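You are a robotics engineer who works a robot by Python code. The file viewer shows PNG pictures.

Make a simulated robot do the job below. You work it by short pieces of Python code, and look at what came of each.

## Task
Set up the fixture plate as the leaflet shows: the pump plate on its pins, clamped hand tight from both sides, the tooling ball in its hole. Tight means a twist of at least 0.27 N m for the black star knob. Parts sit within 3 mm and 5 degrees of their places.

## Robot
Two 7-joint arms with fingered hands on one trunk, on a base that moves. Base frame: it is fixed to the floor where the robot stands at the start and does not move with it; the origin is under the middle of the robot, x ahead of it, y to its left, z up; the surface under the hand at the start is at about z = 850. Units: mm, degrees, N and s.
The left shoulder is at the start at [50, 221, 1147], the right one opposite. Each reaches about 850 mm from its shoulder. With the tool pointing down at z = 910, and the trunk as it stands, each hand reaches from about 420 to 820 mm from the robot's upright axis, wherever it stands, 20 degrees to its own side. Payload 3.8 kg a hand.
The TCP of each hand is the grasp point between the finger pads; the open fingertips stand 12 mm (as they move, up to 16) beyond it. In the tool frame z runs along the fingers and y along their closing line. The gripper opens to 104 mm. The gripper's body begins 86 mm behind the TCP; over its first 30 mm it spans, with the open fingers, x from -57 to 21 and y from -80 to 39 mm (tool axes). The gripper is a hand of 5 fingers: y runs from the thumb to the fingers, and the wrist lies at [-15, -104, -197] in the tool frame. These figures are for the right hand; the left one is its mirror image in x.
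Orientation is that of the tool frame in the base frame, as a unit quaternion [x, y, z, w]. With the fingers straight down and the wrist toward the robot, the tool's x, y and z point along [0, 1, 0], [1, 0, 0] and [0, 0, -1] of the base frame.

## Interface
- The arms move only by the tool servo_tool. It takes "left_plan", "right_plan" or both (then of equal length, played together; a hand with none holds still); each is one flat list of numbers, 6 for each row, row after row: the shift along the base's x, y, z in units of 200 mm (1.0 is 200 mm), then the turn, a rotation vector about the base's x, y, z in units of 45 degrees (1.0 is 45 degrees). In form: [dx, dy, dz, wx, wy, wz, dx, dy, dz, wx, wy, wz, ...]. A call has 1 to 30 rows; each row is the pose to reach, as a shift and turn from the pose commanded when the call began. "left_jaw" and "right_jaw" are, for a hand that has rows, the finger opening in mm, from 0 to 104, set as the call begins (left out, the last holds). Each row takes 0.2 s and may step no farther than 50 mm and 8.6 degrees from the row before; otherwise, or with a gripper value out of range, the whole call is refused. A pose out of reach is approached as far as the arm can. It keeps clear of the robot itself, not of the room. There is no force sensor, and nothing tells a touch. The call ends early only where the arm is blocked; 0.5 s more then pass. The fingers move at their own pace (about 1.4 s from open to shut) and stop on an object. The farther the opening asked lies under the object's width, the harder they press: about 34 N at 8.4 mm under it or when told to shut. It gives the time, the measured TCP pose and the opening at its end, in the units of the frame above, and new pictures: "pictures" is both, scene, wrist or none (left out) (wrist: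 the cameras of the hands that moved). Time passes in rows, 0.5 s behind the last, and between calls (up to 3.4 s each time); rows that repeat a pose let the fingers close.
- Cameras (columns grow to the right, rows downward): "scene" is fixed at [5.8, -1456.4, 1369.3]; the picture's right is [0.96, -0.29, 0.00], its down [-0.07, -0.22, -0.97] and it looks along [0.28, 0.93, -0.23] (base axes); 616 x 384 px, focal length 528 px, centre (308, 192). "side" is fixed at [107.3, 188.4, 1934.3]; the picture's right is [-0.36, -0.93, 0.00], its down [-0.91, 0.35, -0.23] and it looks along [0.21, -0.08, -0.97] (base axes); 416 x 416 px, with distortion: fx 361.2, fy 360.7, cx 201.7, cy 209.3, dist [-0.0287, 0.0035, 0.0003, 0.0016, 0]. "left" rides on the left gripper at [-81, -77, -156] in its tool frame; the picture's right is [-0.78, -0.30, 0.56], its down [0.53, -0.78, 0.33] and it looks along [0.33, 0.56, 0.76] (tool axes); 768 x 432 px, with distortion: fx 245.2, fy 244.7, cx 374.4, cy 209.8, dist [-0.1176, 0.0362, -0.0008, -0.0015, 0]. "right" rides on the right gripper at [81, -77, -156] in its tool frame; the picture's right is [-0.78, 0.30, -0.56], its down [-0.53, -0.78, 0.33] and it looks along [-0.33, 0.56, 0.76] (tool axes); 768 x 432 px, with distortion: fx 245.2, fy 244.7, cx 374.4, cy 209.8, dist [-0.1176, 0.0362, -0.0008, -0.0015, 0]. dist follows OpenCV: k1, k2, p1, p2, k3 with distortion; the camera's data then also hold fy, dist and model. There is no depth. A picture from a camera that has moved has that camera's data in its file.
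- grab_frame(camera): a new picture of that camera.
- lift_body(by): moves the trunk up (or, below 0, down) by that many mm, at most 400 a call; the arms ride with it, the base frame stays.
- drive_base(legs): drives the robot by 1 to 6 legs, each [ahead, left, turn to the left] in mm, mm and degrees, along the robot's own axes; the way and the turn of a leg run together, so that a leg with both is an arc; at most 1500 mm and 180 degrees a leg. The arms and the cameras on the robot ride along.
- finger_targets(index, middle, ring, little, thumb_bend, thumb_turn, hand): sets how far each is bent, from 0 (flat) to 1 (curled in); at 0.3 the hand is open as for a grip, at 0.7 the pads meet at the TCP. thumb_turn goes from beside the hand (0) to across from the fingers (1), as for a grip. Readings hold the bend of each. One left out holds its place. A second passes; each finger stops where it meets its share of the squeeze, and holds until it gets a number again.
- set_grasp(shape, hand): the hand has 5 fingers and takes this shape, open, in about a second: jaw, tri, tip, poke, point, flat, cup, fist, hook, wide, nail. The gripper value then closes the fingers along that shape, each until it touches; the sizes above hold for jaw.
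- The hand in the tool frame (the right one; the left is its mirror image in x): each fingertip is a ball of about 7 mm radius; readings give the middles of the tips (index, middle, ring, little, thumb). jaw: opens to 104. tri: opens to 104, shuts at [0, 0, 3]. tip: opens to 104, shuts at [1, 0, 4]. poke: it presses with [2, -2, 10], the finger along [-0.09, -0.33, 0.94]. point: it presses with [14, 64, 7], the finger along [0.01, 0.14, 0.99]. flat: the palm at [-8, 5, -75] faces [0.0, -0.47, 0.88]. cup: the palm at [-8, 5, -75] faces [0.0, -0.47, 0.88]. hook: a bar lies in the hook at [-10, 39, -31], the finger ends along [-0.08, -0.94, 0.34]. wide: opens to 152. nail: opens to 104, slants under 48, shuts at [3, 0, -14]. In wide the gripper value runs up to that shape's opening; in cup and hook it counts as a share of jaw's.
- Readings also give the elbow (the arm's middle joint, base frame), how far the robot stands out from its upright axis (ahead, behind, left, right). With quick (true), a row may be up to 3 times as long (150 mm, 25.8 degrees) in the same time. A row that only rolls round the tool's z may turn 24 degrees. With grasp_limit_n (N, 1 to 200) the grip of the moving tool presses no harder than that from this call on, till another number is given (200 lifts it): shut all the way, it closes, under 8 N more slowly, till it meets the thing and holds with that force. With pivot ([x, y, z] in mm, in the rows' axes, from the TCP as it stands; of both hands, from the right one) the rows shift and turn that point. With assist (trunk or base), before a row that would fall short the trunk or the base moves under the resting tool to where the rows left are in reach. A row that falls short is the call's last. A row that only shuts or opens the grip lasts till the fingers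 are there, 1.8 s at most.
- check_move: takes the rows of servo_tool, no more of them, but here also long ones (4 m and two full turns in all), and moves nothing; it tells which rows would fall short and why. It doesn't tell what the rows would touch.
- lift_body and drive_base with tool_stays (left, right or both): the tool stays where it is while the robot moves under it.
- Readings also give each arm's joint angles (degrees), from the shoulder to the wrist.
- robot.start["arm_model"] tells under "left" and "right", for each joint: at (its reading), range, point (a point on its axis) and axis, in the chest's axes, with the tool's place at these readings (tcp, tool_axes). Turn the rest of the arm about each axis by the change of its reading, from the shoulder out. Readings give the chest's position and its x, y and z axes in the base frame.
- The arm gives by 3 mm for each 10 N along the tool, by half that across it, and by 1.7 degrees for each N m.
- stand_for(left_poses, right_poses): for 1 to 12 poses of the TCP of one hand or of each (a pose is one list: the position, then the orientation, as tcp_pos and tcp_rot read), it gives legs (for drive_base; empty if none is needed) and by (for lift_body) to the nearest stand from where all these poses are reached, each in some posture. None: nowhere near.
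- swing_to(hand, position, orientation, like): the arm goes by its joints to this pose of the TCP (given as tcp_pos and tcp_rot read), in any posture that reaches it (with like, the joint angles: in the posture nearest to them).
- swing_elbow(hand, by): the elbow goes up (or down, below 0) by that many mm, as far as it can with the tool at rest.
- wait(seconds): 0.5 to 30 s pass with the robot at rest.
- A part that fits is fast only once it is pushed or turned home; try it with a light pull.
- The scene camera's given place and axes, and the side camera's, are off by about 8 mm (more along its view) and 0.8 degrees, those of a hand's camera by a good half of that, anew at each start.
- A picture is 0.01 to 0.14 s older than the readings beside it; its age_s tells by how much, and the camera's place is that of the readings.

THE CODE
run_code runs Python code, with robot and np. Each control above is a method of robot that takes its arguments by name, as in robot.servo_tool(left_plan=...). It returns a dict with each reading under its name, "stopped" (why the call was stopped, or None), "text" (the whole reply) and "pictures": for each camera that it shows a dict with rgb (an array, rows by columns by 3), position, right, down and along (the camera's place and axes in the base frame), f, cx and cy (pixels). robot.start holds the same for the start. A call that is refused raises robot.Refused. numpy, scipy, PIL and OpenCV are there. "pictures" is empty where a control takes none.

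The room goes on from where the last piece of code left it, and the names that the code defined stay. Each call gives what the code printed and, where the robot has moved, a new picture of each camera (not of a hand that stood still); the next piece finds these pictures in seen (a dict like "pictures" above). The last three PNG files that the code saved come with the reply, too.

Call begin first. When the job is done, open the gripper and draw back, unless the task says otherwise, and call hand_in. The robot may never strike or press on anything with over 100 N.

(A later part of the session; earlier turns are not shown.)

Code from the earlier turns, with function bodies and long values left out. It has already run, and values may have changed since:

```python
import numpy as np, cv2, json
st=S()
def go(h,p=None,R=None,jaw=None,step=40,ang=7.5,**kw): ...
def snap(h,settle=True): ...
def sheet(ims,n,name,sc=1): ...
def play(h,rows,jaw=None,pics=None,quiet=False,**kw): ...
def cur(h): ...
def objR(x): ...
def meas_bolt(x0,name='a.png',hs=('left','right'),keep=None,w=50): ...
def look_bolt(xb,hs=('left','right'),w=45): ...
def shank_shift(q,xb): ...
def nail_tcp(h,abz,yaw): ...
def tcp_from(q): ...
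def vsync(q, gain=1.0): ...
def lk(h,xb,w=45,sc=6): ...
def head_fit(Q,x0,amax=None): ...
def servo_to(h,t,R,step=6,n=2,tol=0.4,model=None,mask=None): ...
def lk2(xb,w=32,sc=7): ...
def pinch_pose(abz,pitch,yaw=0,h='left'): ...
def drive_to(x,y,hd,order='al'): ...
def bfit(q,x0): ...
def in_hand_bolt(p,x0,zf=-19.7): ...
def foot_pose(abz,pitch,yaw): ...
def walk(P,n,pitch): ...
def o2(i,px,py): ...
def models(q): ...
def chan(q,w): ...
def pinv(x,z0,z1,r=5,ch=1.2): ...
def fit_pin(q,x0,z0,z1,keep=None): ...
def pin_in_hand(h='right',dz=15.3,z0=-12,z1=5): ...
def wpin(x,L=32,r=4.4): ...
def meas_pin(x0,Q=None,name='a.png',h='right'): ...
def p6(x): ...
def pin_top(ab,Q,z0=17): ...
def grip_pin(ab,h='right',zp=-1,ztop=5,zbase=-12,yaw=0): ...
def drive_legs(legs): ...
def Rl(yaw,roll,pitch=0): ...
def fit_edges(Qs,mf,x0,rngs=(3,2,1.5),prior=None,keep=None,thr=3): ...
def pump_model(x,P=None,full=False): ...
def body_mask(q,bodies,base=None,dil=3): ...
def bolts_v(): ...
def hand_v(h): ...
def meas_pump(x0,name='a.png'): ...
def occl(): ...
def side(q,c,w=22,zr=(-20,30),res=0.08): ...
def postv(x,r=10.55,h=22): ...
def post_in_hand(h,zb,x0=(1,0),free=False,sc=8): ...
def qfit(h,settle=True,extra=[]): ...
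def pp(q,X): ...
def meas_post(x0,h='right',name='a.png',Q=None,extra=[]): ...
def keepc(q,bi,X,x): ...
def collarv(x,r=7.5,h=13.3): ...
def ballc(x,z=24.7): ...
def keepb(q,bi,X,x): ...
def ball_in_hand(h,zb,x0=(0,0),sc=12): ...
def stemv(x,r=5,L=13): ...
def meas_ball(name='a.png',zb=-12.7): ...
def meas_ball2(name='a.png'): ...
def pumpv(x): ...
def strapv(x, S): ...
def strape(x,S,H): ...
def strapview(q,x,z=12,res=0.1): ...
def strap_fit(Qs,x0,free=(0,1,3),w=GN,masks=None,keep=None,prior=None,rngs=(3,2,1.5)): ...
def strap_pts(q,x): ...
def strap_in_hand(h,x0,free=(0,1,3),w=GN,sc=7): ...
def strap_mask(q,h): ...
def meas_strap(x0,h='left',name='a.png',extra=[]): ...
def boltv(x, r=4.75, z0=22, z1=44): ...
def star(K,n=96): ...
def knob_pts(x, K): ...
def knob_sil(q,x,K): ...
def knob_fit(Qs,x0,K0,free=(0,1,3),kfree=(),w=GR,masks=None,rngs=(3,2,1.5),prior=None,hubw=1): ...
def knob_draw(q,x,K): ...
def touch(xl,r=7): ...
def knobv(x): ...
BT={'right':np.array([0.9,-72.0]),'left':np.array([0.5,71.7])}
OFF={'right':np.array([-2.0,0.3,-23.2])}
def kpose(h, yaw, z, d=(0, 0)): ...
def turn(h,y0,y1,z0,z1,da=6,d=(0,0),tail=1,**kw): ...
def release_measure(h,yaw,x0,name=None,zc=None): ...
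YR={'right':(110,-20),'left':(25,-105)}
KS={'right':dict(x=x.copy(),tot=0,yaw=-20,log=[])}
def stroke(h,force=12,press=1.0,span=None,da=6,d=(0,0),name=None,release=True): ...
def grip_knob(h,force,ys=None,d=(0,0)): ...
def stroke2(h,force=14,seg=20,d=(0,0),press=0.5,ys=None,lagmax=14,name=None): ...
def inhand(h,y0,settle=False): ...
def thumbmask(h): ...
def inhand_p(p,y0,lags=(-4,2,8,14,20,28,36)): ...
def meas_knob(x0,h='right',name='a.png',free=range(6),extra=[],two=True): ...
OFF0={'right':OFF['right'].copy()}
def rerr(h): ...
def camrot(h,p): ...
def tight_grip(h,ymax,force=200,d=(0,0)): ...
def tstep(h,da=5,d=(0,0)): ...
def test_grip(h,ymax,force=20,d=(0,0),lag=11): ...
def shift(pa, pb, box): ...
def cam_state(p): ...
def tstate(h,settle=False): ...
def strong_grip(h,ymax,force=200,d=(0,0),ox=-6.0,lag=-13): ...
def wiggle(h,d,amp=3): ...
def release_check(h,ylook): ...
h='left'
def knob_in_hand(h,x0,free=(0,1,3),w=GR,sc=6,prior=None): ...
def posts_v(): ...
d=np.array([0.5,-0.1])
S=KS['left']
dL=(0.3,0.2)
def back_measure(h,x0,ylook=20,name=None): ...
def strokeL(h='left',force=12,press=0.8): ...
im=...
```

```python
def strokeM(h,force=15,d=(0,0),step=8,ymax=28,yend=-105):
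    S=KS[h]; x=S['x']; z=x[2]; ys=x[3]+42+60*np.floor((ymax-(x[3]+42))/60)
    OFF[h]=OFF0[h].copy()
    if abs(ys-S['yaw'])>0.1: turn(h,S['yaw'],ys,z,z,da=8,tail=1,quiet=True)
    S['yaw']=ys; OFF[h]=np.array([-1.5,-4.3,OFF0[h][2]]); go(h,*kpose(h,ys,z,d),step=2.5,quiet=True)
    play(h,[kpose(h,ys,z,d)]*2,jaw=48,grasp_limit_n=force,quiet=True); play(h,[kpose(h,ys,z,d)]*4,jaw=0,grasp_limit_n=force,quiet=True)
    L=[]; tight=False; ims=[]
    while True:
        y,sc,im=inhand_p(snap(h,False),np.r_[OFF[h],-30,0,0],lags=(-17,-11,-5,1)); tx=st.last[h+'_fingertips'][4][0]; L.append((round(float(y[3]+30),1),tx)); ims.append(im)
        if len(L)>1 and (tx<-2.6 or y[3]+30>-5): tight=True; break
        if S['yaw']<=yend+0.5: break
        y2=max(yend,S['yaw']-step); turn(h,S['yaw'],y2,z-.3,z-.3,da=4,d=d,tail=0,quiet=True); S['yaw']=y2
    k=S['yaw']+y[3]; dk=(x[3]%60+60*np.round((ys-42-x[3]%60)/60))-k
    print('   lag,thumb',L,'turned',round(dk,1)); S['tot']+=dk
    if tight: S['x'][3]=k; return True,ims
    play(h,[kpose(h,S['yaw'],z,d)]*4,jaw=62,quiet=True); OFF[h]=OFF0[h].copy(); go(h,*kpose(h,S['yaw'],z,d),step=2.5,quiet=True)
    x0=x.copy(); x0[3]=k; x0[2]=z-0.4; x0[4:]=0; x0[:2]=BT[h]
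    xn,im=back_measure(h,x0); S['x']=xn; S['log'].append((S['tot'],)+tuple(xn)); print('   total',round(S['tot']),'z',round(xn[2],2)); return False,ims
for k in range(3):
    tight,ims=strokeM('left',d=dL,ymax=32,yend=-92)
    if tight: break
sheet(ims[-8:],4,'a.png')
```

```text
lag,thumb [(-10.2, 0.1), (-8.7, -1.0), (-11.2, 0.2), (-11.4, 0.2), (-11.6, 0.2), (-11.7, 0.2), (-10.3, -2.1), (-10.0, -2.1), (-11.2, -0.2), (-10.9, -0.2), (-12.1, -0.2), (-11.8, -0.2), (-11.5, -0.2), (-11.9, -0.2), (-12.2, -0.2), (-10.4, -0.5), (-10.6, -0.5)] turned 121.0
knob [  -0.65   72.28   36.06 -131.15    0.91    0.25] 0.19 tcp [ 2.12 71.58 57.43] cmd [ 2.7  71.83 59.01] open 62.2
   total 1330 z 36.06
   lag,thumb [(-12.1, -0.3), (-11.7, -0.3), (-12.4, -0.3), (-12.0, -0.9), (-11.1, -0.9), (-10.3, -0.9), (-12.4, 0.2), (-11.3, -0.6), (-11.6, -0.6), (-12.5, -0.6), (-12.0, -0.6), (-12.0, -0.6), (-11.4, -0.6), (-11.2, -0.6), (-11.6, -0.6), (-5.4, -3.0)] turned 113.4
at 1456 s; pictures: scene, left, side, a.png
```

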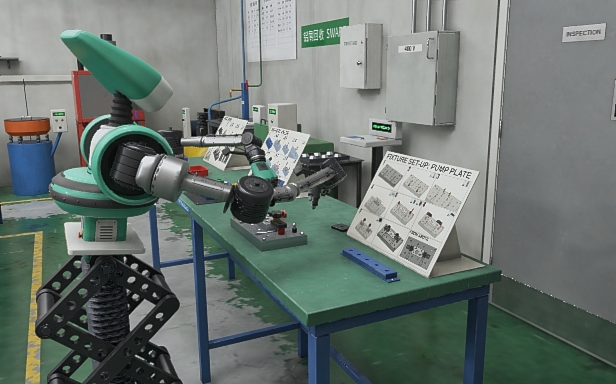

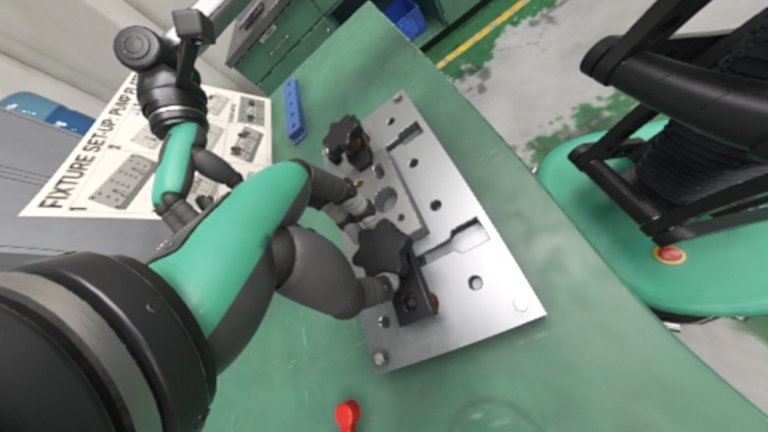

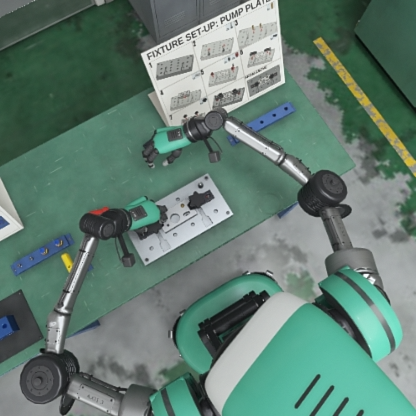

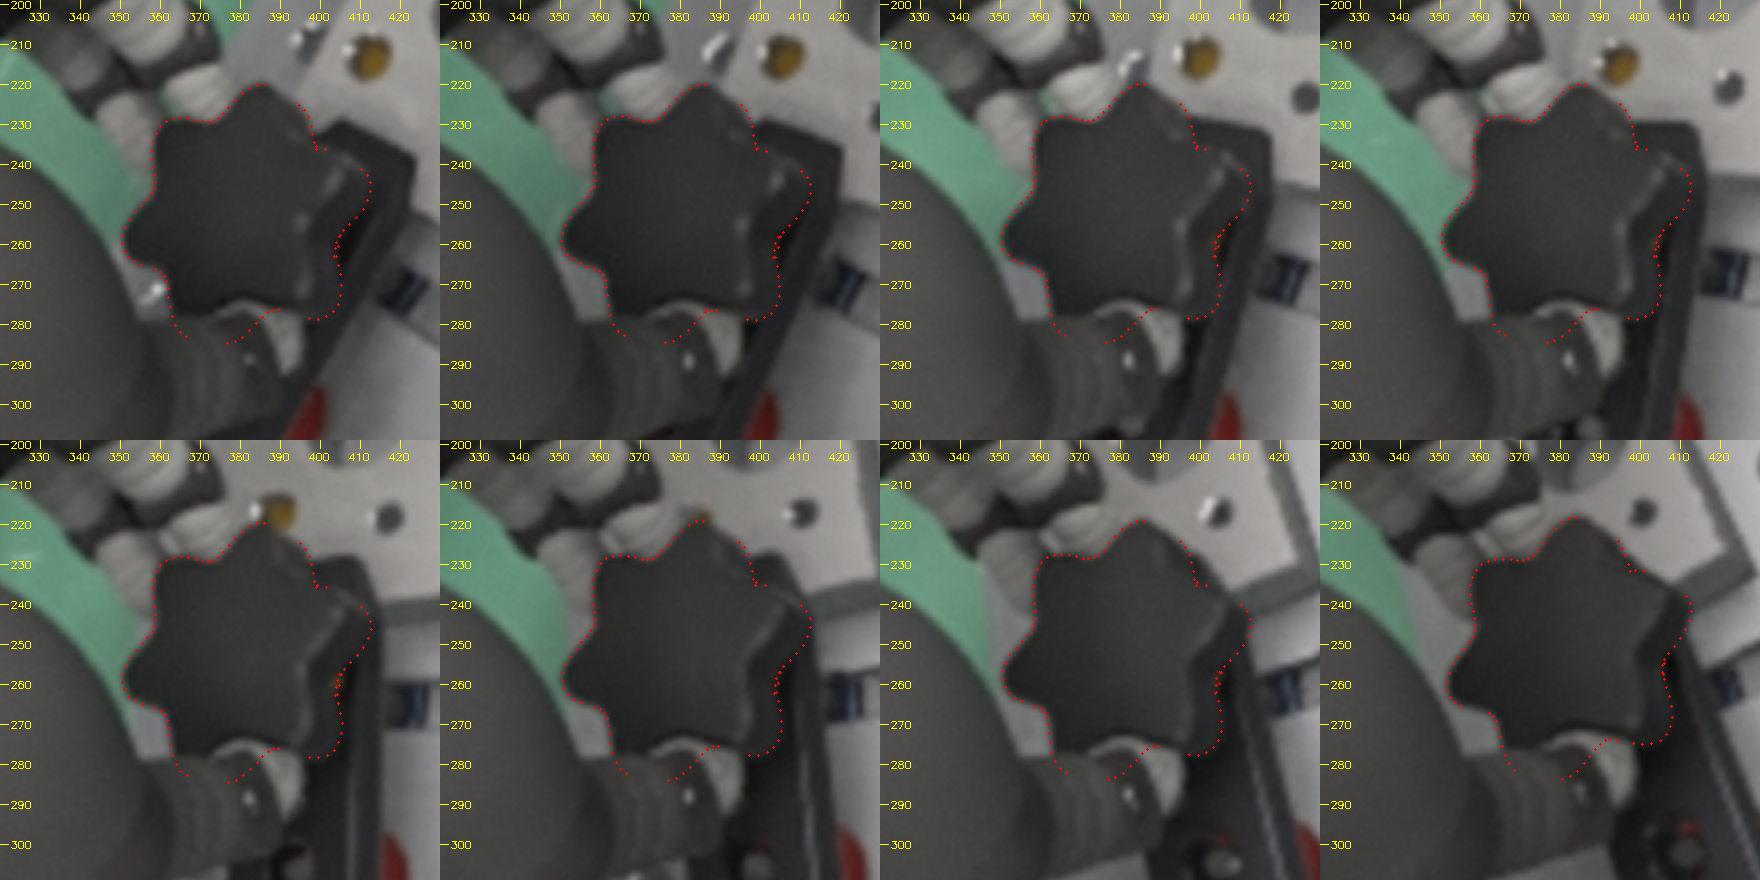

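```python
print(KS, OFF, dL, h)
print(cur('left'))
```

```text
{'right': {'x': array([  1.14, -73.16,  34.68, -18.61,   2.06,  -0.49]), 'tot': np.float64(1311.101268538218), 'yaw': -20, 'log': [(np.float64(121.23052339332688), np.float64(-0.32258910827358783), np.float64(-73.26053198272041), np.float64(39.34084094064217), np.float64(-166.43035721896658), np.float64(0.8344112327381463), np.float64(0.050708413287522056)), (np.float64(240.41798315243528), np.float64(-0.15258963449603968), np.float64(-73.37090830776688), np.float64(38.83743816729585), np.float64(-285.617816978075), np.float64(0.45681901375671957), np.float64(-0.02512814754013468)), (np.float64(362.73856752113267), np.float64(-0.24209947588801659), np.float64(-72.9949892965109), np.float64(38.54115615214604), np.float64(-407.93840134677237), np.float64(0.7002875833285734), np.float64(-0.3655607567815028)), (np.float64(480.93997735397437), np.float64(-0.2867301555136471), np.float64(-73.29699398853668), np.float64(37.89004051892508), np.float64(-526.1398111796141), np.float64(0.9142552263420547), np.float64(0.04333585491145699)), (np.float64(600.7029862238182), np.float64(-0.07254413005249673), np.float64(-73.09623312181495), np.float64(37.4702847709675), np.float64(-645.902820049458), np.float64(0.7774321481097003), np.float64(-0.011666012572332855)), (np.float64(719.3259721016477), np.float64(-0.3233752325195668), np.float64(-73.51764703587624), np.float64(36.751598190155946), np.float64(-764.5258059272875), np.float64(0.8941307194611331), np.float64(0.10027870077601969)), (np.float64(841.4392398335551), np.float64(-0.05841820401669679), np.float64(-73.25334482577735), np.float64(36.3413374421824), np.float64(-886.6390736591949), np.float64(0.5096874811668561), np.float64(-0.007216303956375225)), (np.float64(954.8734907286946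), np.float64(-0.31777761365734336), np.float64(-73.36564252762471), np.float64(35.82397281795279), np.float64(-1000.0733245543344), np.float64(0.9071915020951742), np.float64(-0.22248690520912243)), (np.float64(1078.8716936502778), np.float64(-0.12461606795270662), np.float64(-73.26964553266107), np.float64(35.323538606158046), np.float64(-1124.0715274759177), np.float64(0.5540066656856726), np.float64(-0.0570269987109298))], 'y': array([  2.82,  -9.74, -23.2 , -41.9 ,   0.  ,   0.  ]), 'xk': array([  2.76, -70.29,  34.26,  33.96,   0.  ,   0.  ])}, 'left': {'x': array([  -0.65,   72.28,   36.06, -124.54,    0.91,    0.25]), 'tot': np.float64(1443.1538202385998), 'yaw': np.float64(-89.14651449278611), 'log': [(127, np.float64(-0.5607336675912474), np.float64(72.36823103566968), np.float64(40.983376051849056), np.float64(-129.86376249111237), np.float64(0.6732374219906027), np.float64(-0.008488946436071532)), (np.float64(247.96040719358678), np.float64(-1.2038535128996979), np.float64(72.1353178311442), np.float64(40.70765917537136), np.float64(-250.82416968469914), np.float64(0.4572330261013232), np.float64(-0.14295156842623738)), (np.float64(371.3974745248595), np.float64(-1.0342754083693744), np.float64(72.24746023016678), np.float64(40.069794518322844), np.float64(-374.26123701597186), np.float64(0.5695274346217266), np.float64(0.0503871474074873)), (np.float64(490.4081985726303), np.float64(-0.5758498928821503), np.float64(72.37553676505236), np.float64(39.496902804729864), np.float64(-493.27196106374265), np.float64(0.7416695392644231), np.float64(0.20979328375072695)), (np.float64(612.7199622904452), np.float64(-0.5325018099608859), np.float64(71.62015468497304), np.float64(39.48364558388434), np.float64(-615.5837247815575), np.float64(0.6856972809224746), np.float64(0.20713428522162286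)), (np.float64(735.2984888171319), np.float64(-0.4017876094489384), np.float64(72.06497818647928), np.float64(38.749147580045516), np.float64(-738.1622513082442), np.float64(-0.18458881115197673), np.float64(0.1609523545800157)), (np.float64(847.1021052031938), np.float64(-0.5818279513682475), np.float64(72.31057345868204), np.float64(38.11142363355498), np.float64(-849.9658676943061), np.float64(0.849383053058412), np.float64(-0.09198899095031966)), (np.float64(968.9739690896082), np.float64(-0.5825366213534472), np.float64(72.89047608004861), np.float64(37.29741128268663), np.float64(-971.8377315807205), np.float64(0.635132291177979), np.float64(-0.4066083800146527)), (np.float64(1089.832215210114), np.float64(-1.0896102833293746), np.float64(72.37158407009898), np.float64(36.99043173934684), np.float64(-1092.6959777012264), np.float64(0.7665871188584117), np.float64(0.2567048047067187)), (np.float64(1208.7668769696231), np.float64(-0.5714864430723906), np.float64(72.15960597533316), np.float64(36.61247981531589), np.float64(-1211.6306394607354), np.float64(0.641966001250448), np.float64(0.3691371408100927)), (np.float64(1329.755394608199), np.float64(-0.6476130498749159), np.float64(72.28256386003113), np.float64(36.059374402155704), np.float64(-131.1465144927861), np.float64(0.9064943144308867), np.float64(0.24810122098887058))]}} {'right': array([ -2. ,   0.3, -23.2]), 'left': array([ -1.5,  -4.3, -22.8])} (0.3, 0.2) left
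[ 4.92 70.46 58.56]
at 1456 s; pictures: none, as the robot has not moved
```

```python
h='left'; S=KS[h]; d=dL
play(h,[st.cmd[h]]*4,jaw=62,quiet=True)
Q=release_check('left',20)
```

```text
spring-back [-0.01  0.   -0.  ] -> -0.00 Nm [ 0. -0. -0.]
knob [-0.73 72.27 35.71 -1.84  0.69  0.32] 0.2 tcp [ 3.14 72.93 58.65] cmd [ 2.7  71.83 58.86] open 65.7
lobe mod 60 58.160176064196264
strap [-0.23 72.93 22.02  0.57  0.    0.  ] 0.16027531868074787
at 1464 s; pictures: scene, left, side, a.png
```

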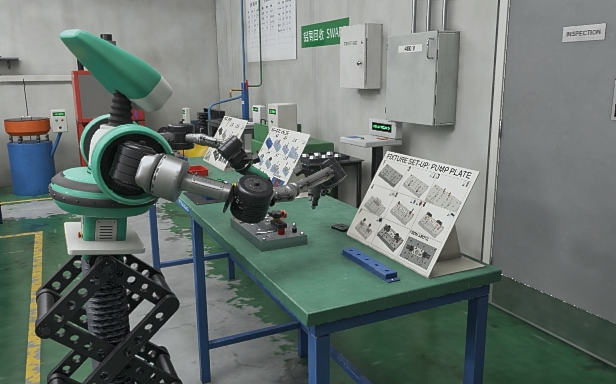

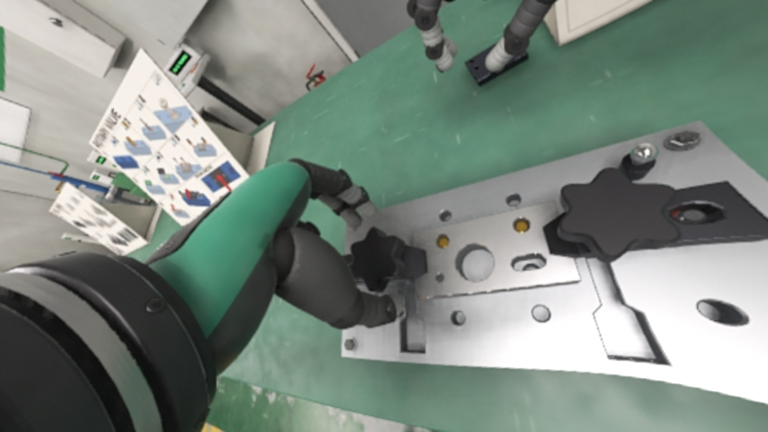

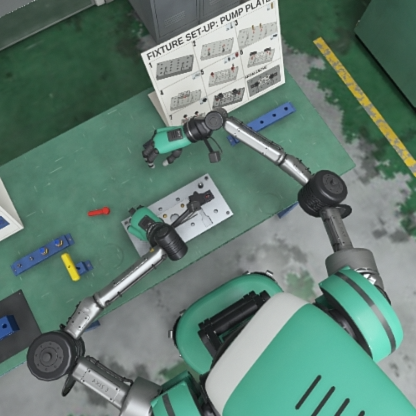

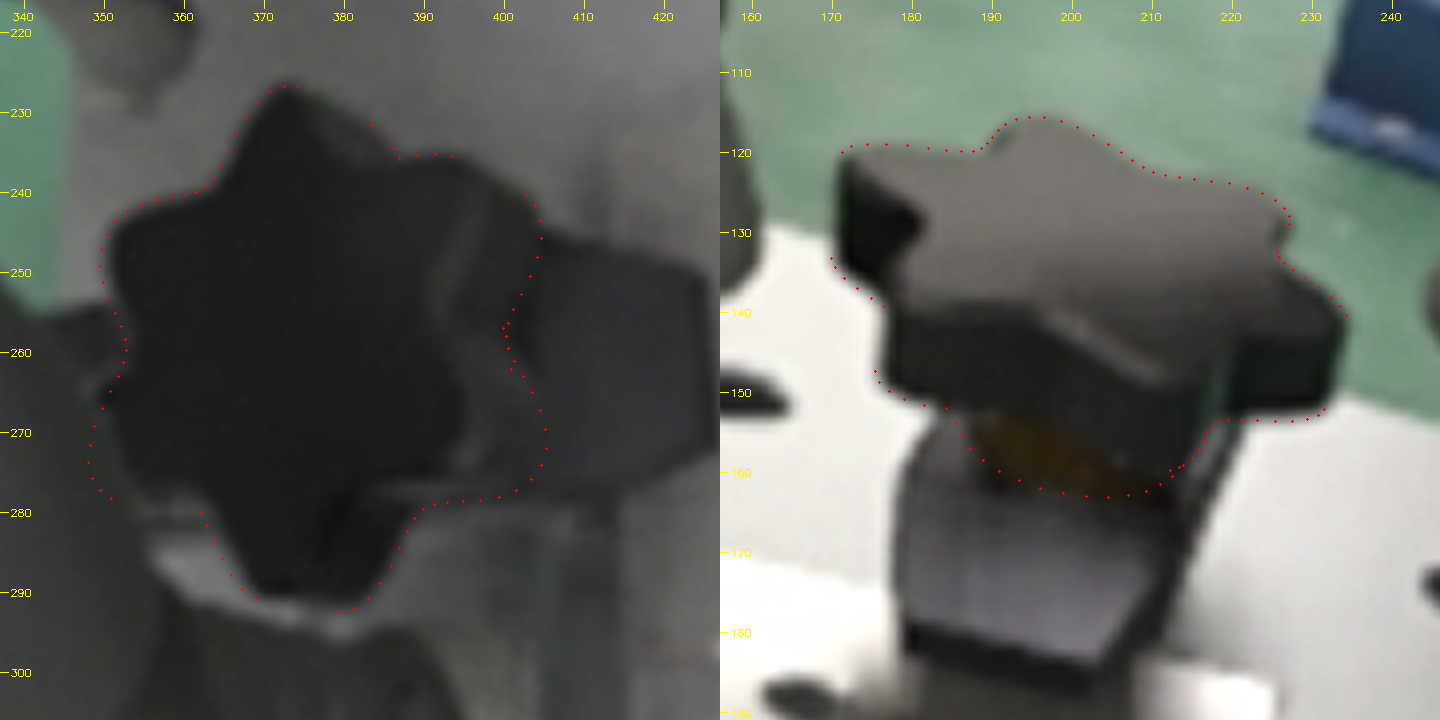

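```python
strong_grip('left',35,d=dL)
for i in range(4):
    im,w,y=tstep('left',3,dL)
    tx=st.last['left_fingertips'][4][0] if 'left_fingertips' in st.last else None
    if w>0.8: break
```

```text
yaw -18.8 knob 58.3 (-0.3,71.3) lag -12.8 at [-1.8 -6.9] err [ 0.  -0.5  0.8] rot [ 0.45 -0.42  0.01] open 32.7 [-10.   24.3   8.7  21.8  -0.4 -25.2]
yaw -18.8 knob 57.6 (2.3,70.9) lag -13.4 at [ 1.2 -6.6] err [-0.7 -0.4  1.2] rot [ 0.56 -0.38  0.01] open 26.1 [ -9.4  23.9  10.8  17.9   0.2 -20.5]
yaw -21.8 knob 56.8 (2.5,70.6) lag -11.8 at [ 1.5 -6.9] err [-0.4 -0.   0.9] rot [0.6  0.05 0.68] open 23.7 [-10.4  23.3  11.5  17.6  -0.4 -19.8]
yaw -24.8 knob 56.3 (2.3,70.2) lag -10.1 at [ 1.6 -7.3] err [-0.7 -0.   1. ] rot [ 0.65 -0.22  1.24] open 24.0 [-10.4  23.3  11.5  17.6  -2.4 -19.7]
at 1473 s; pictures: scene, left, side
```

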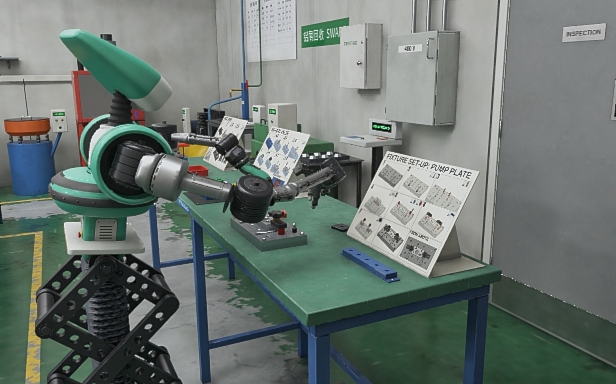

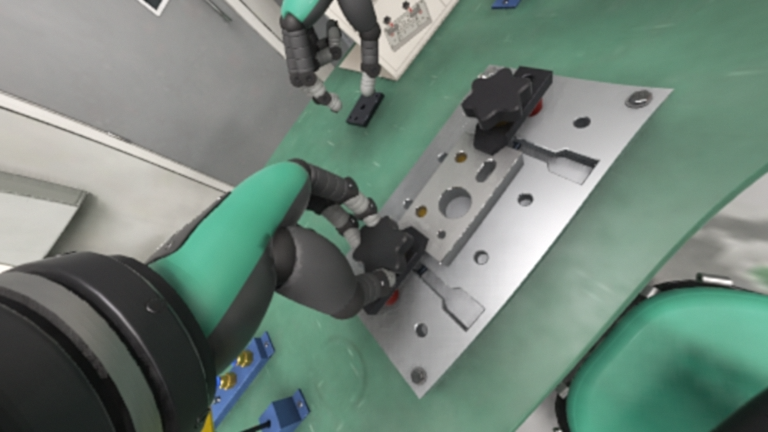

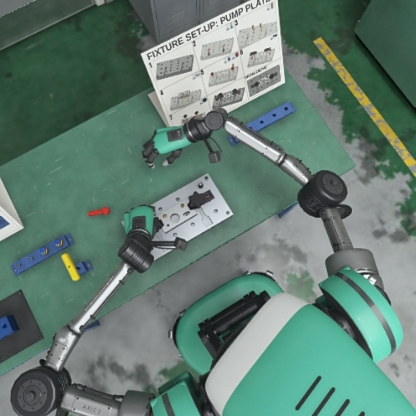

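```python
im,w,y=wiggle('left',dL)
print(st.last.keys())
```

```text
wiggled: yaw -24.8 knob 55.3 (2.0,70.2) lag -10.1 at [ 1.5 -7.5] err [-0.9  0.1  1.3] rot [ 0.72 -0.22  0.52] open 23.8 [-10.4  23.3  10.3  17.7  -2.4 -19.7]
dict_keys(['stopped', 'text', 'clock', 'left_tcp_pos', 'left_tcp_rot', 'left_opening', 'left_shape', 'left_bend', 'left_fingertips', 'left_joint angles', 'left_elbow', 'right_tcp_pos', 'right_tcp_rot', 'right_opening', 'right_shape', 'right_bend', 'right_fingertips', 'right_joint angles', 'right_elbow', "left joints allow a turn about the tool's z of", 'trunk travel left (down, up)', 'robot x, y, heading', 'stands out', 'chest position', 'chest axes', 'pictures'])
at 1475 s; pictures: scene, side
```

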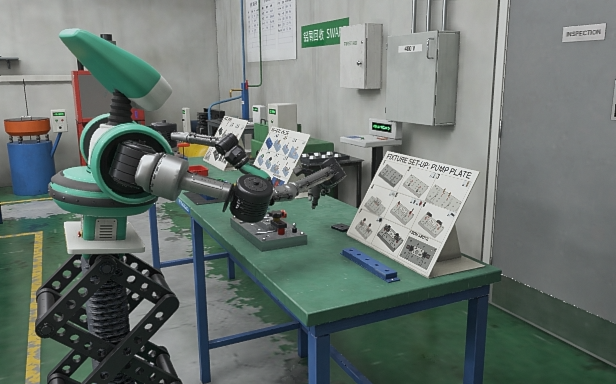

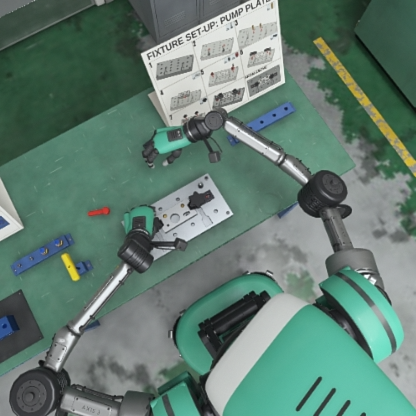

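```python
for i in range(2):
    im,w,y=tstep('left',1.5,dL)
    if w>1.0 or st.last['left_fingertips'][4][0]<-4.8: break
im,w,y=wiggle('left',dL)
```

```text
yaw -26.3 knob 44.7 (0.8,71.4) lag -19.1 at [ 1.  -5.5] err [-2.  -0.5  0.8] rot [ 0.05 -0.22  0.02] open 24.3 [-11.3  22.1   9.3  19.3   1.5 -19.7]
yaw -27.8 knob 46.6 (1.2,70.6) lag -15.6 at [ 1.  -6.1] err [-1.5 -0.8  1.1] rot [ 0.23 -0.19 -0.01] open 24.9 [ -9.7  23.1   9.8  18.3   0.9 -21.6]
wiggled: yaw -27.8 knob 51.0 (1.7,70.0) lag -12.0 at [ 1.1 -7. ] err [-0.8 -0.3  0.9] rot [ 0.19 -0.3   0.06] open 25.3 [ -9.3  22.7  10.2  17.   -1.1 -21.4]
at 1481 s; pictures: scene, left, side
```

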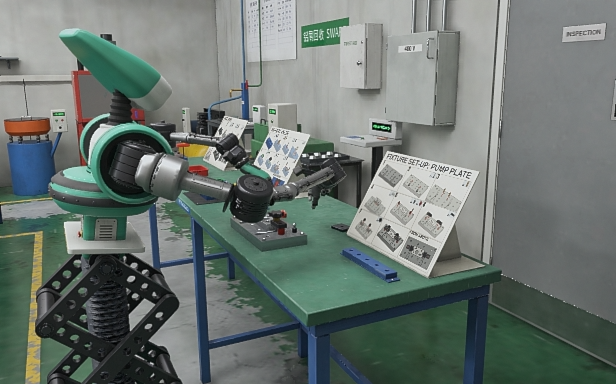

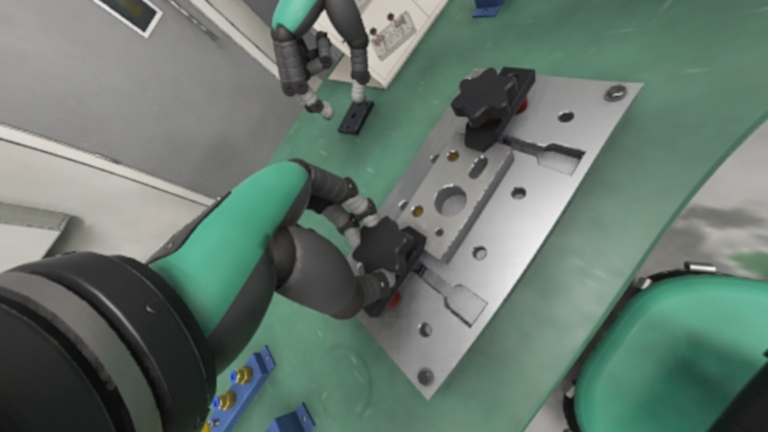

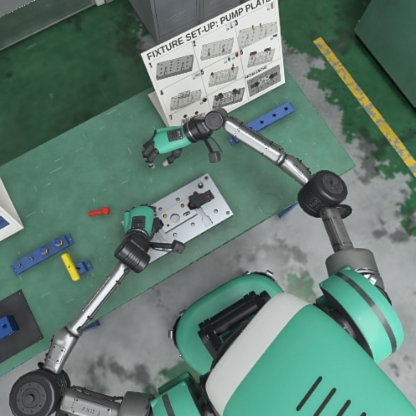

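```python
for i in range(12):
    im,w,y=tstep('left',3,dL)
    if w>0.9 or st.last['left_fingertips'][4][0]<-4.6: break
```

```text
yaw -30.8 knob 46.6 (2.0,69.9) lag -12.6 at [ 1.3 -6.9] err [-0.5 -0.4  0.9] rot [ 0.39 -0.25  0.1 ] open 24.5 [-10.4  22.9   9.   18.6  -0.5 -20.5]
yaw -33.8 knob 43.8 (1.9,69.5) lag -12.3 at [ 1.5 -7.1] err [-0.6 -0.6  0.9] rot [ 0.57 -0.56  0.06] open 24.6 [-10.4  22.9   9.   18.6  -0.5 -20.5]
yaw -36.8 knob 37.0 (2.2,69.8) lag -16.3 at [ 1.1 -6.1] err [-0.4 -1.1  0.7] rot [ 0.16 -0.53  0.11] open 24.3 [-10.4  22.9   9.   18.6   1.1 -19.5]
yaw -39.8 knob 34.4 (1.6,70.0) lag -15.7 at [ 1.1 -6.2] err [-1.  -0.7  0.9] rot [ 0.09 -0.52 -0.12] open 25.2 [-10.4  22.9   9.2  17.7   1.1 -19.5]
yaw -42.8 knob 32.4 (1.0,69.3) lag -15.0 at [ 1.2 -6.2] err [-1.6 -1.3  0.9] rot [ 0.11 -0.48  0.05] open 25.3 [ -9.1  23.    9.2  17.7  -0.4 -19.9]
yaw -45.8 knob 30.9 (1.0,68.8) lag -13.6 at [ 1.  -6.9] err [-1.1 -1.3  1.2] rot [ 0.24 -0.44  0.35] open 24.9 [ -9.5  22.6  10.1  17.6  -1.3 -20.6]
yaw -48.8 knob 27.2 (1.2,69.1) lag -14.1 at [ 1.1 -6.6] err [-0.9 -1.2  1.1] rot [ 0.21 -0.32  0.22] open 23.7 [-10.7  23.   10.   17.8  -0.3 -19.7]
yaw -51.8 knob 22.0 (1.3,69.3) lag -15.9 at [ 0.8 -6.5] err [-0.6 -1.1  1. ] rot [ 0.23 -0.4  -0.13] open 24.2 [ -9.   22.7  10.   17.8  -0.3 -19.7]
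yaw -54.8 knob 23.0 (1.0,69.2) lag -12.6 at [ 1.1 -6.7] err [-0.7 -0.8  0.8] rot [ 0.3  -0.59  0.47] open 24.4 [ -9.   22.7   9.5  16.8  -0.7 -21.1]
yaw -57.8 knob 19.4 (1.2,68.7) lag -12.6 at [ 1.3 -6.7] err [-0.9 -1.1  1.4] rot [ 0.5  -0.21 -0.  ] open 23.9 [-10.1  22.6   9.5  16.8  -0.5 -20.2]
yaw -60.8 knob 12.8 (0.9,69.3) lag -16.4 at [ 1.1 -6.2] err [-1. -1.  1.] rot [ 0.2  -0.44  0.01] open 23.3 [-11.5  21.6  10.4  17.9   1.  -19.5]
yaw -63.8 knob 12.3 (1.0,68.9) lag -14.2 at [ 1.3 -6.3] err [-1.3 -0.9  1.4] rot [ 0.19 -0.43  0.22] open 24.2 [ -9.5  23.7  10.4  17.9  -0.2 -20.4]
at 1493 s; pictures: scene, left, side
```

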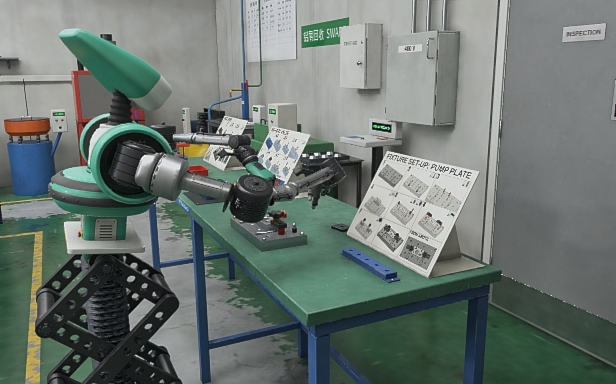

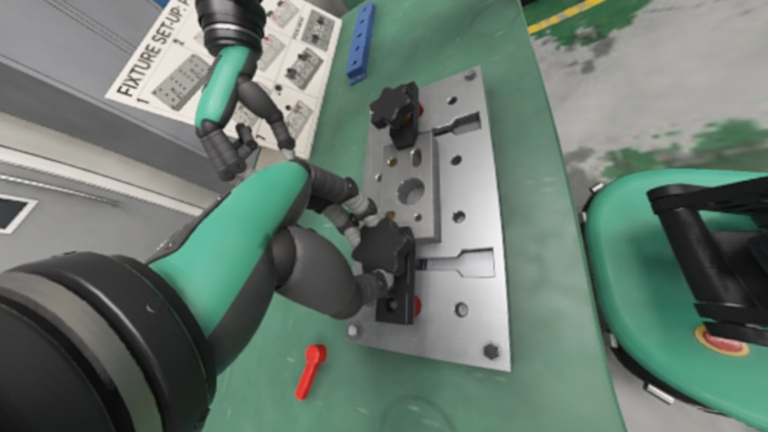

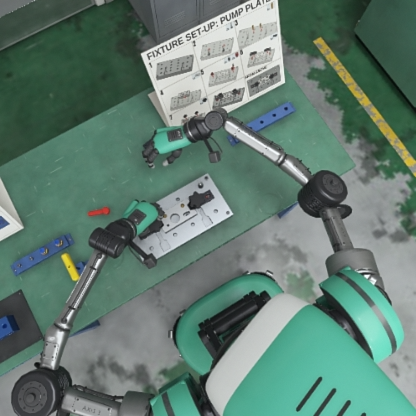

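```python
Q=release_check('left',20)
S['tot']+=55.5-S['x'][3]%60 if S['x'][3]%60<40 else 55.5-(S['x'][3]%60-60)
print(S['tot'])
```

```text
spring-back [-0.02 -0.01  0.05] -> 0.03 Nm [-0.6  0.6  0.2]
knob [ -0.47  72.36  35.45 -46.62   1.09  -0.  ] 0.23 tcp [ 2.41 71.26 57.67] cmd [ 2.7  71.83 58.51] open 64.0
lobe mod 60 13.381794373887374
strap [ 0.32 72.55 22.22  1.2   0.    0.  ] 0.15229038547746515
1485.2720258647123
at 1499 s; pictures: scene, left, side, a.png
```

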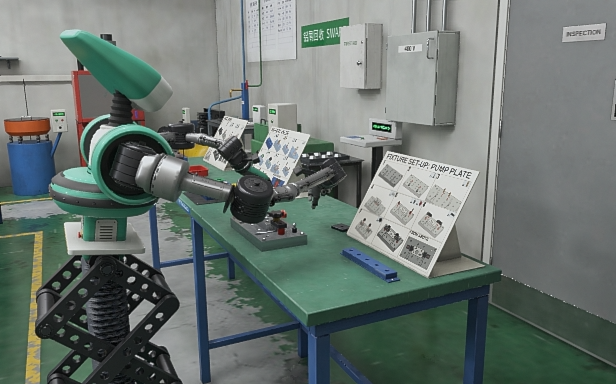

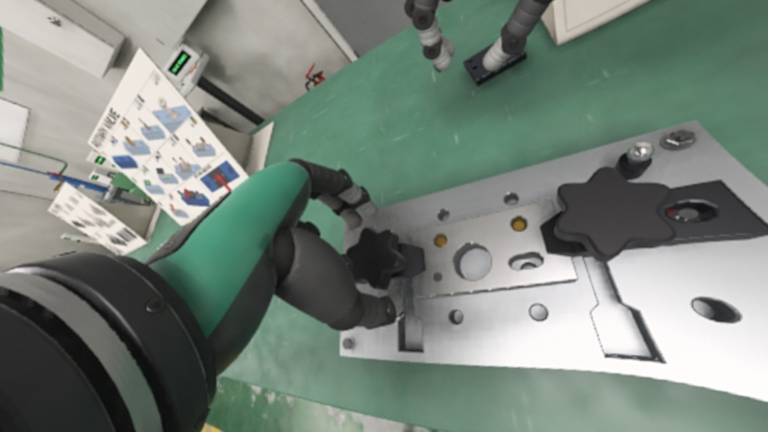

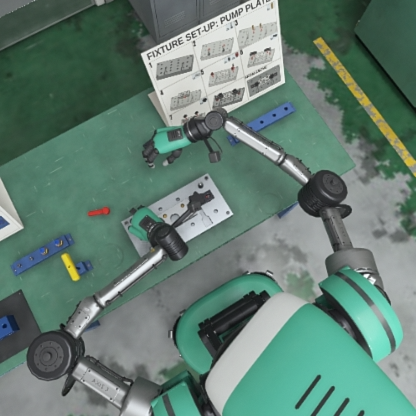

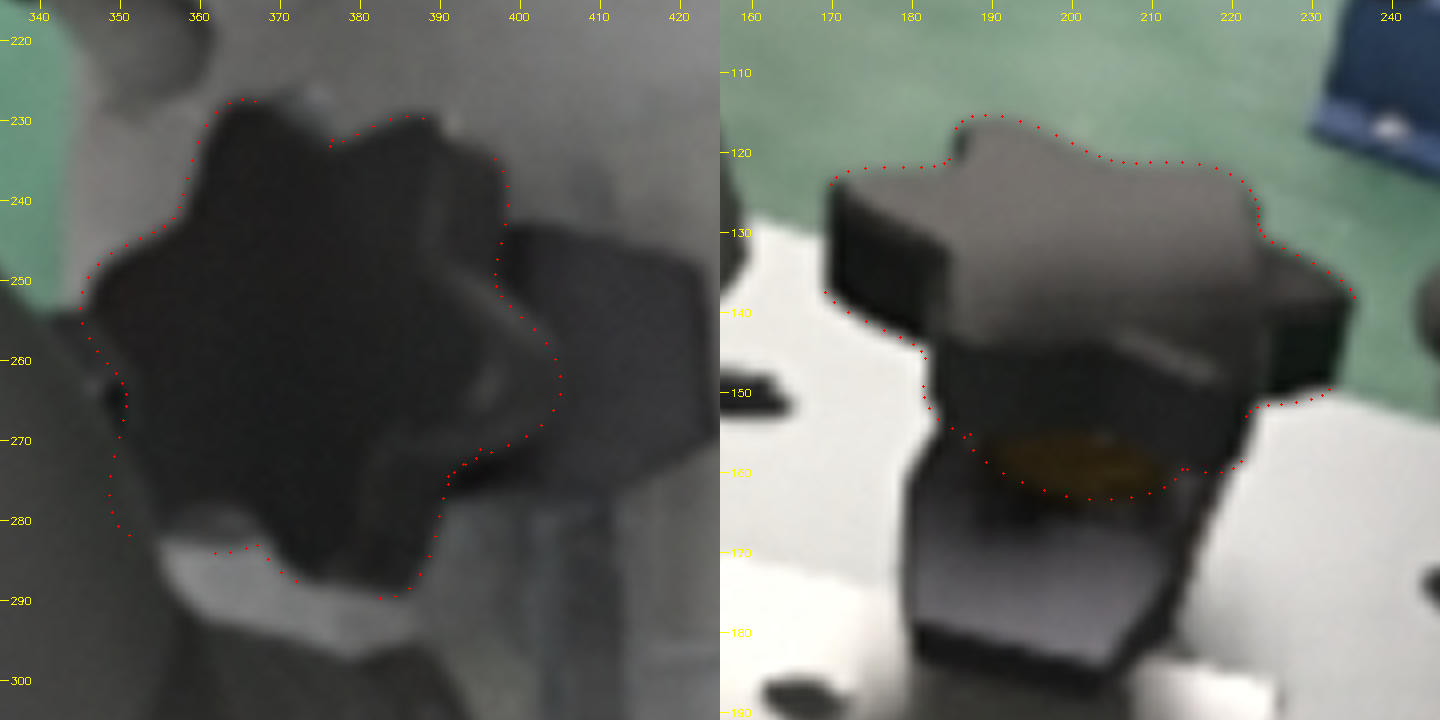

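```python
t,ims=strokeM('left',d=dL,ymax=32,yend=-92)
print(t,S['x'],S['yaw'])
```

```text
lag,thumb [(-10.5, 0.3), (-6.9, -2.0), (-1.6, -4.9)] turned 5.6
True [ -0.47  72.36  35.45 -52.2    1.09  -0.  ] -20.618205626112626
at 1506 s; pictures: scene, left, side
```

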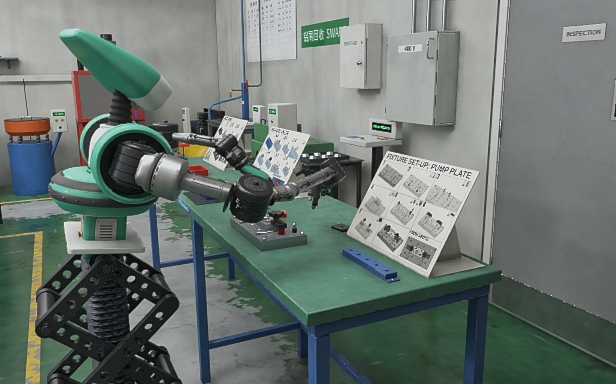

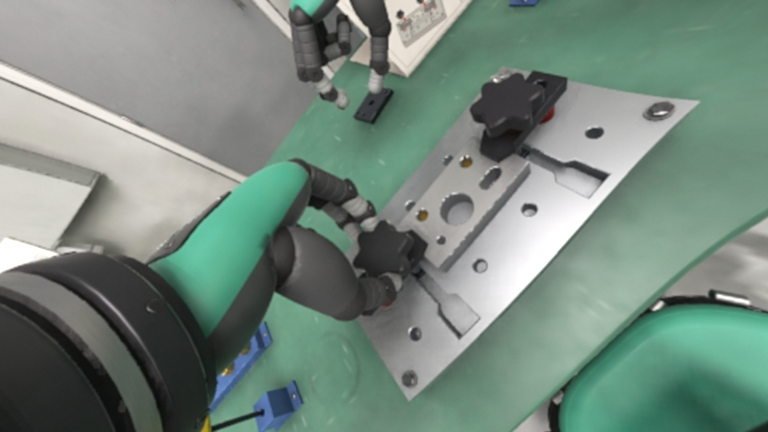

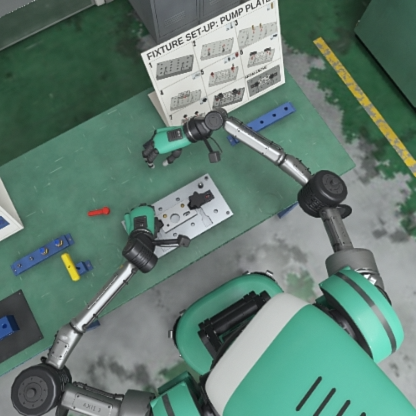

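```python
tstate('left')
Q=release_check('left',20)
strong_grip('left',35,d=dL)
for i in range(8):
    im,w,y=tstep('left',3 if i<2 else 2,dL)
    if w>1.0 or st.last['left_fingertips'][4][0]<-4.6: break
```

```text
yaw -20.6 knob 8.2 (0.4,69.3) lag -1.7 at [-1.4 -6.3] err [-0.  -0.9  0.7] rot [ 0.53 -0.52  0.67] open 32.4 [ -8.8  20.7   9.   22.8  -4.9 -25. ]
spring-back [0.12 0.09 0.56] -> 0.33 Nm [0.4 0.9 0.3]
knob [-1.05 72.61 35.31 12.61  1.45 -0.2 ] 0.27 tcp [ 2.52 72.4  56.82] cmd [ 2.7  71.83 58.25] open 63.8
lobe mod 60 12.61400153218691
strap [ 0.23 72.79 21.96  0.95  0.    0.  ] 0.12504924382559168
yaw -4.4 knob 12.6 (0.7,71.3) lag -13.0 at [-1.5 -5.8] err [ 0.8 -1.2  0.4] rot [ 0.65 -0.03  0.29] open 32.5 [ -9.6  23.1   9.   22.2   0.5 -26.2]
yaw -4.4 knob 11.6 (2.7,71.2) lag -14.1 at [ 1.2 -5.5] err [ 0.3 -1.3  0.2] rot [0.62 0.11 0.34] open 23.5 [-11.6  22.3  10.7  18.    0.1 -20.9]
yaw -7.4 knob 10.6 (2.2,71.6) lag -12.0 at [ 1.3 -5.3] err [-0.4 -0.9  0.1] rot [0.26 0.02 0.16] open 23.3 [ -8.6  22.4  11.5  17.6   0.1 -20.9]
yaw -10.4 knob 10.6 (2.4,71.5) lag -9.1 at [ 1.4 -4.6] err [-0.3 -1.5  0. ] rot [0.28 0.12 0.22] open 23.6 [ -7.1  22.8  12.4  16.6  -0.9 -20.4]
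yaw -12.4 knob 9.8 (2.4,71.6) lag -7.9 at [ 1.7 -4.7] err [-0.7 -1.3  0.2] rot [ 0.61 -0.02  0.41] open 23.6 [ -7.1  22.8  12.4  16.6  -0.7 -21.2]
yaw -14.4 knob 9.0 (2.6,71.7) lag -7.3 at [ 1.8 -4.7] err [-0.7 -1.1  0.1] rot [0.56 0.01 0.93] open 23.9 [ -5.9  22.9  12.4  16.6  -0.7 -21.2]
yaw -16.4 knob 8.4 (2.4,71.6) lag -6.3 at [ 1.8 -4.7] err [-0.8 -1.  -0.1] rot [0.39 0.02 1.43] open 23.9 [ -5.9  22.9  12.4  16.6  -2.8 -20.8]
at 1524 s; pictures: scene, left, side, a.png
```

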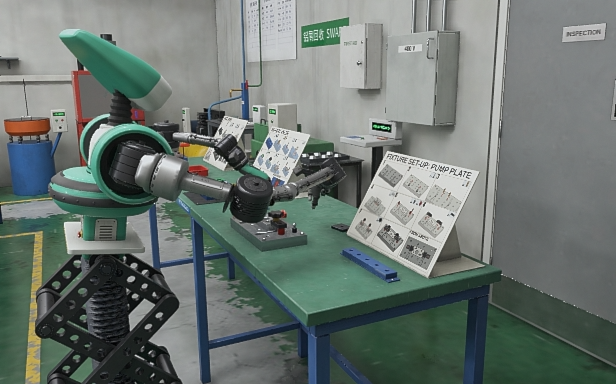

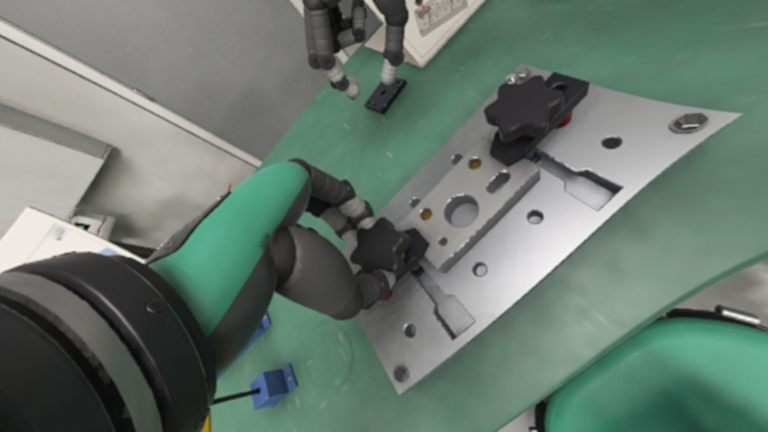

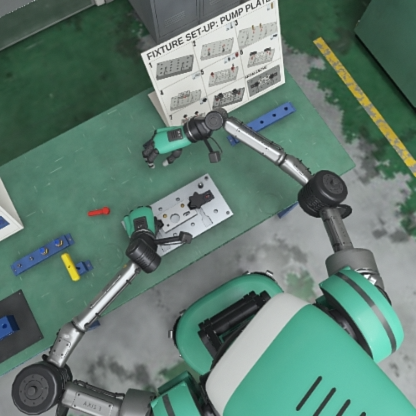

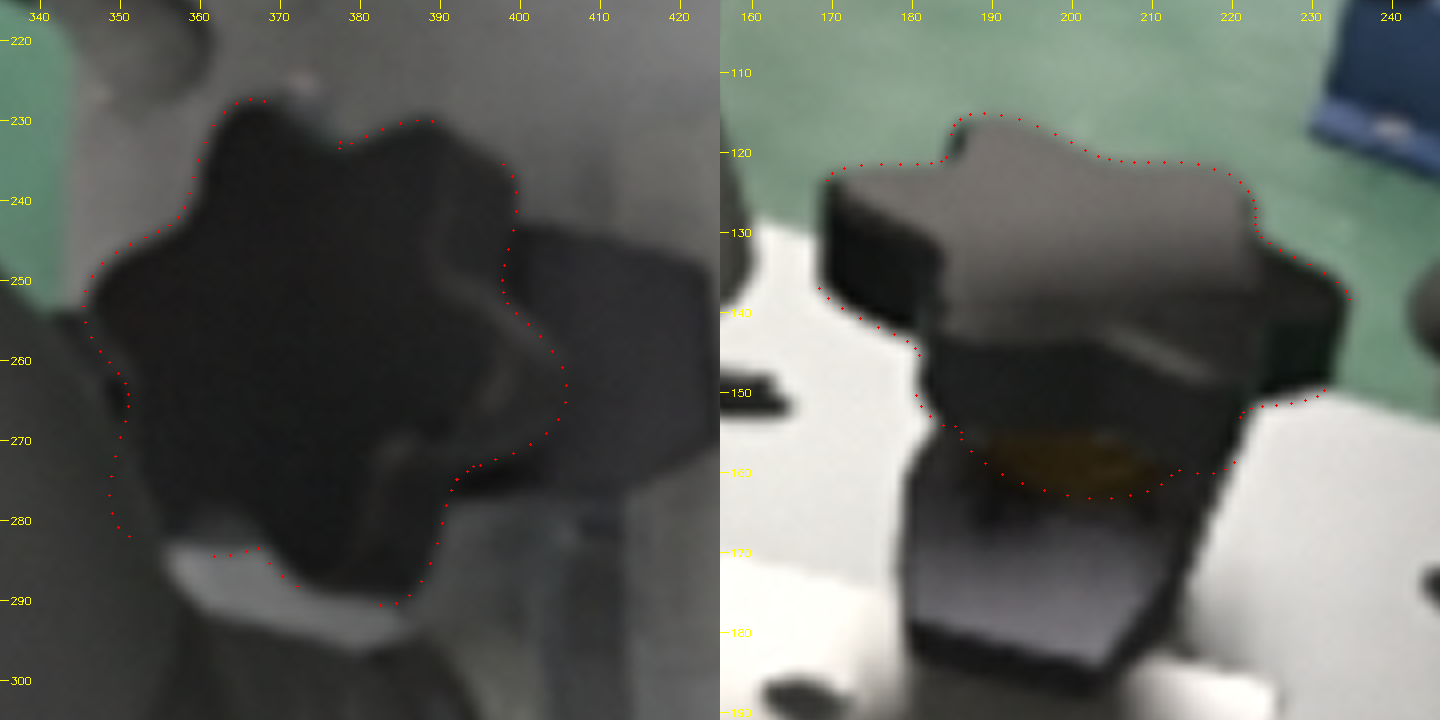

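```python
im,w,y=wiggle('left',dL)
im,w,y=tstep('left',1,dL)
im,w,y=wiggle('left',dL)
```

```text
wiggled: yaw -16.4 knob 7.7 (2.6,71.5) lag -6.9 at [ 1.7 -5.4] err [-0.6 -0.6  0.2] rot [ 0.62 -0.03  1.33] open 23.6 [ -6.6  23.6  10.9  16.   -2.8 -20.8]
yaw -17.4 knob 7.2 (2.6,71.5) lag -6.4 at [ 1.7 -5.5] err [-0.6 -0.5  0.5] rot [0.89 0.05 1.5 ] open 23.6 [ -6.6  23.6  10.9  16.   -2.8 -20.8]
wiggled: yaw -17.4 knob 26.4 (1.1,68.4) lag 12.8 at [ 2.7 -6.2] err [-1.8 -1.7 -0.6] rot [ 0.29 -0.   -0.21] open 17.2 [ -1.4  21.1  14.6   8.9  -4.2 -15.7]
at 1529 s; pictures: scene, left, side
```

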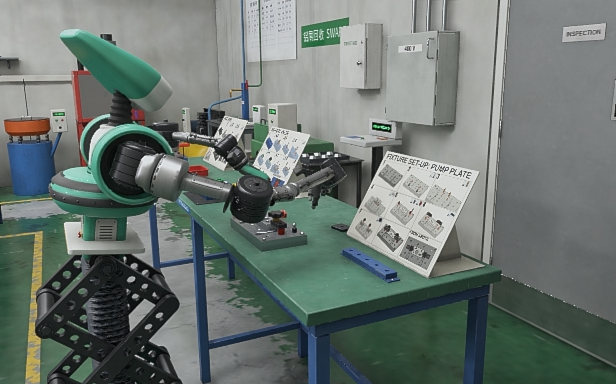

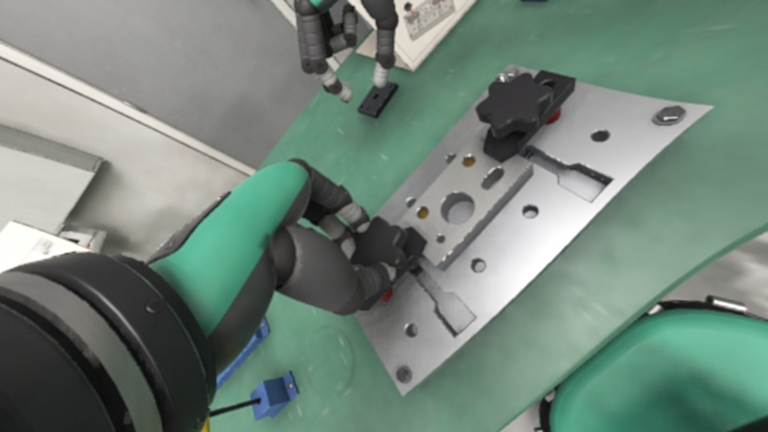

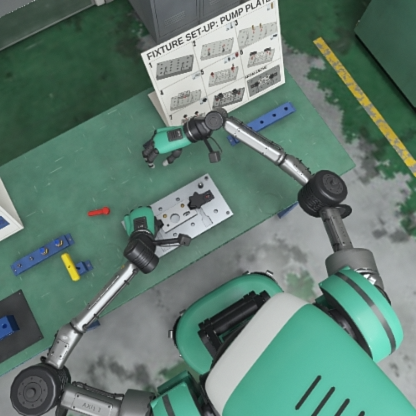

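```python
Q=release_check('left',20)
```

```text
spring-back [-0.11 -0.14 -0.01] -> -0.01 Nm [-0.7  0.1 -0.9]
knob [-0.47 72.78 35.2  13.17  1.11  0.4 ] 0.22 tcp [ 2.24 71.66 58.16] cmd [ 2.7  71.83 58.11] open 64.3
lobe mod 60 13.17092563822661
strap [ 0.5  72.86 21.71  1.61  0.    0.  ] 0.15352135452217958
at 1535 s; pictures: scene, left, side, a.png
```

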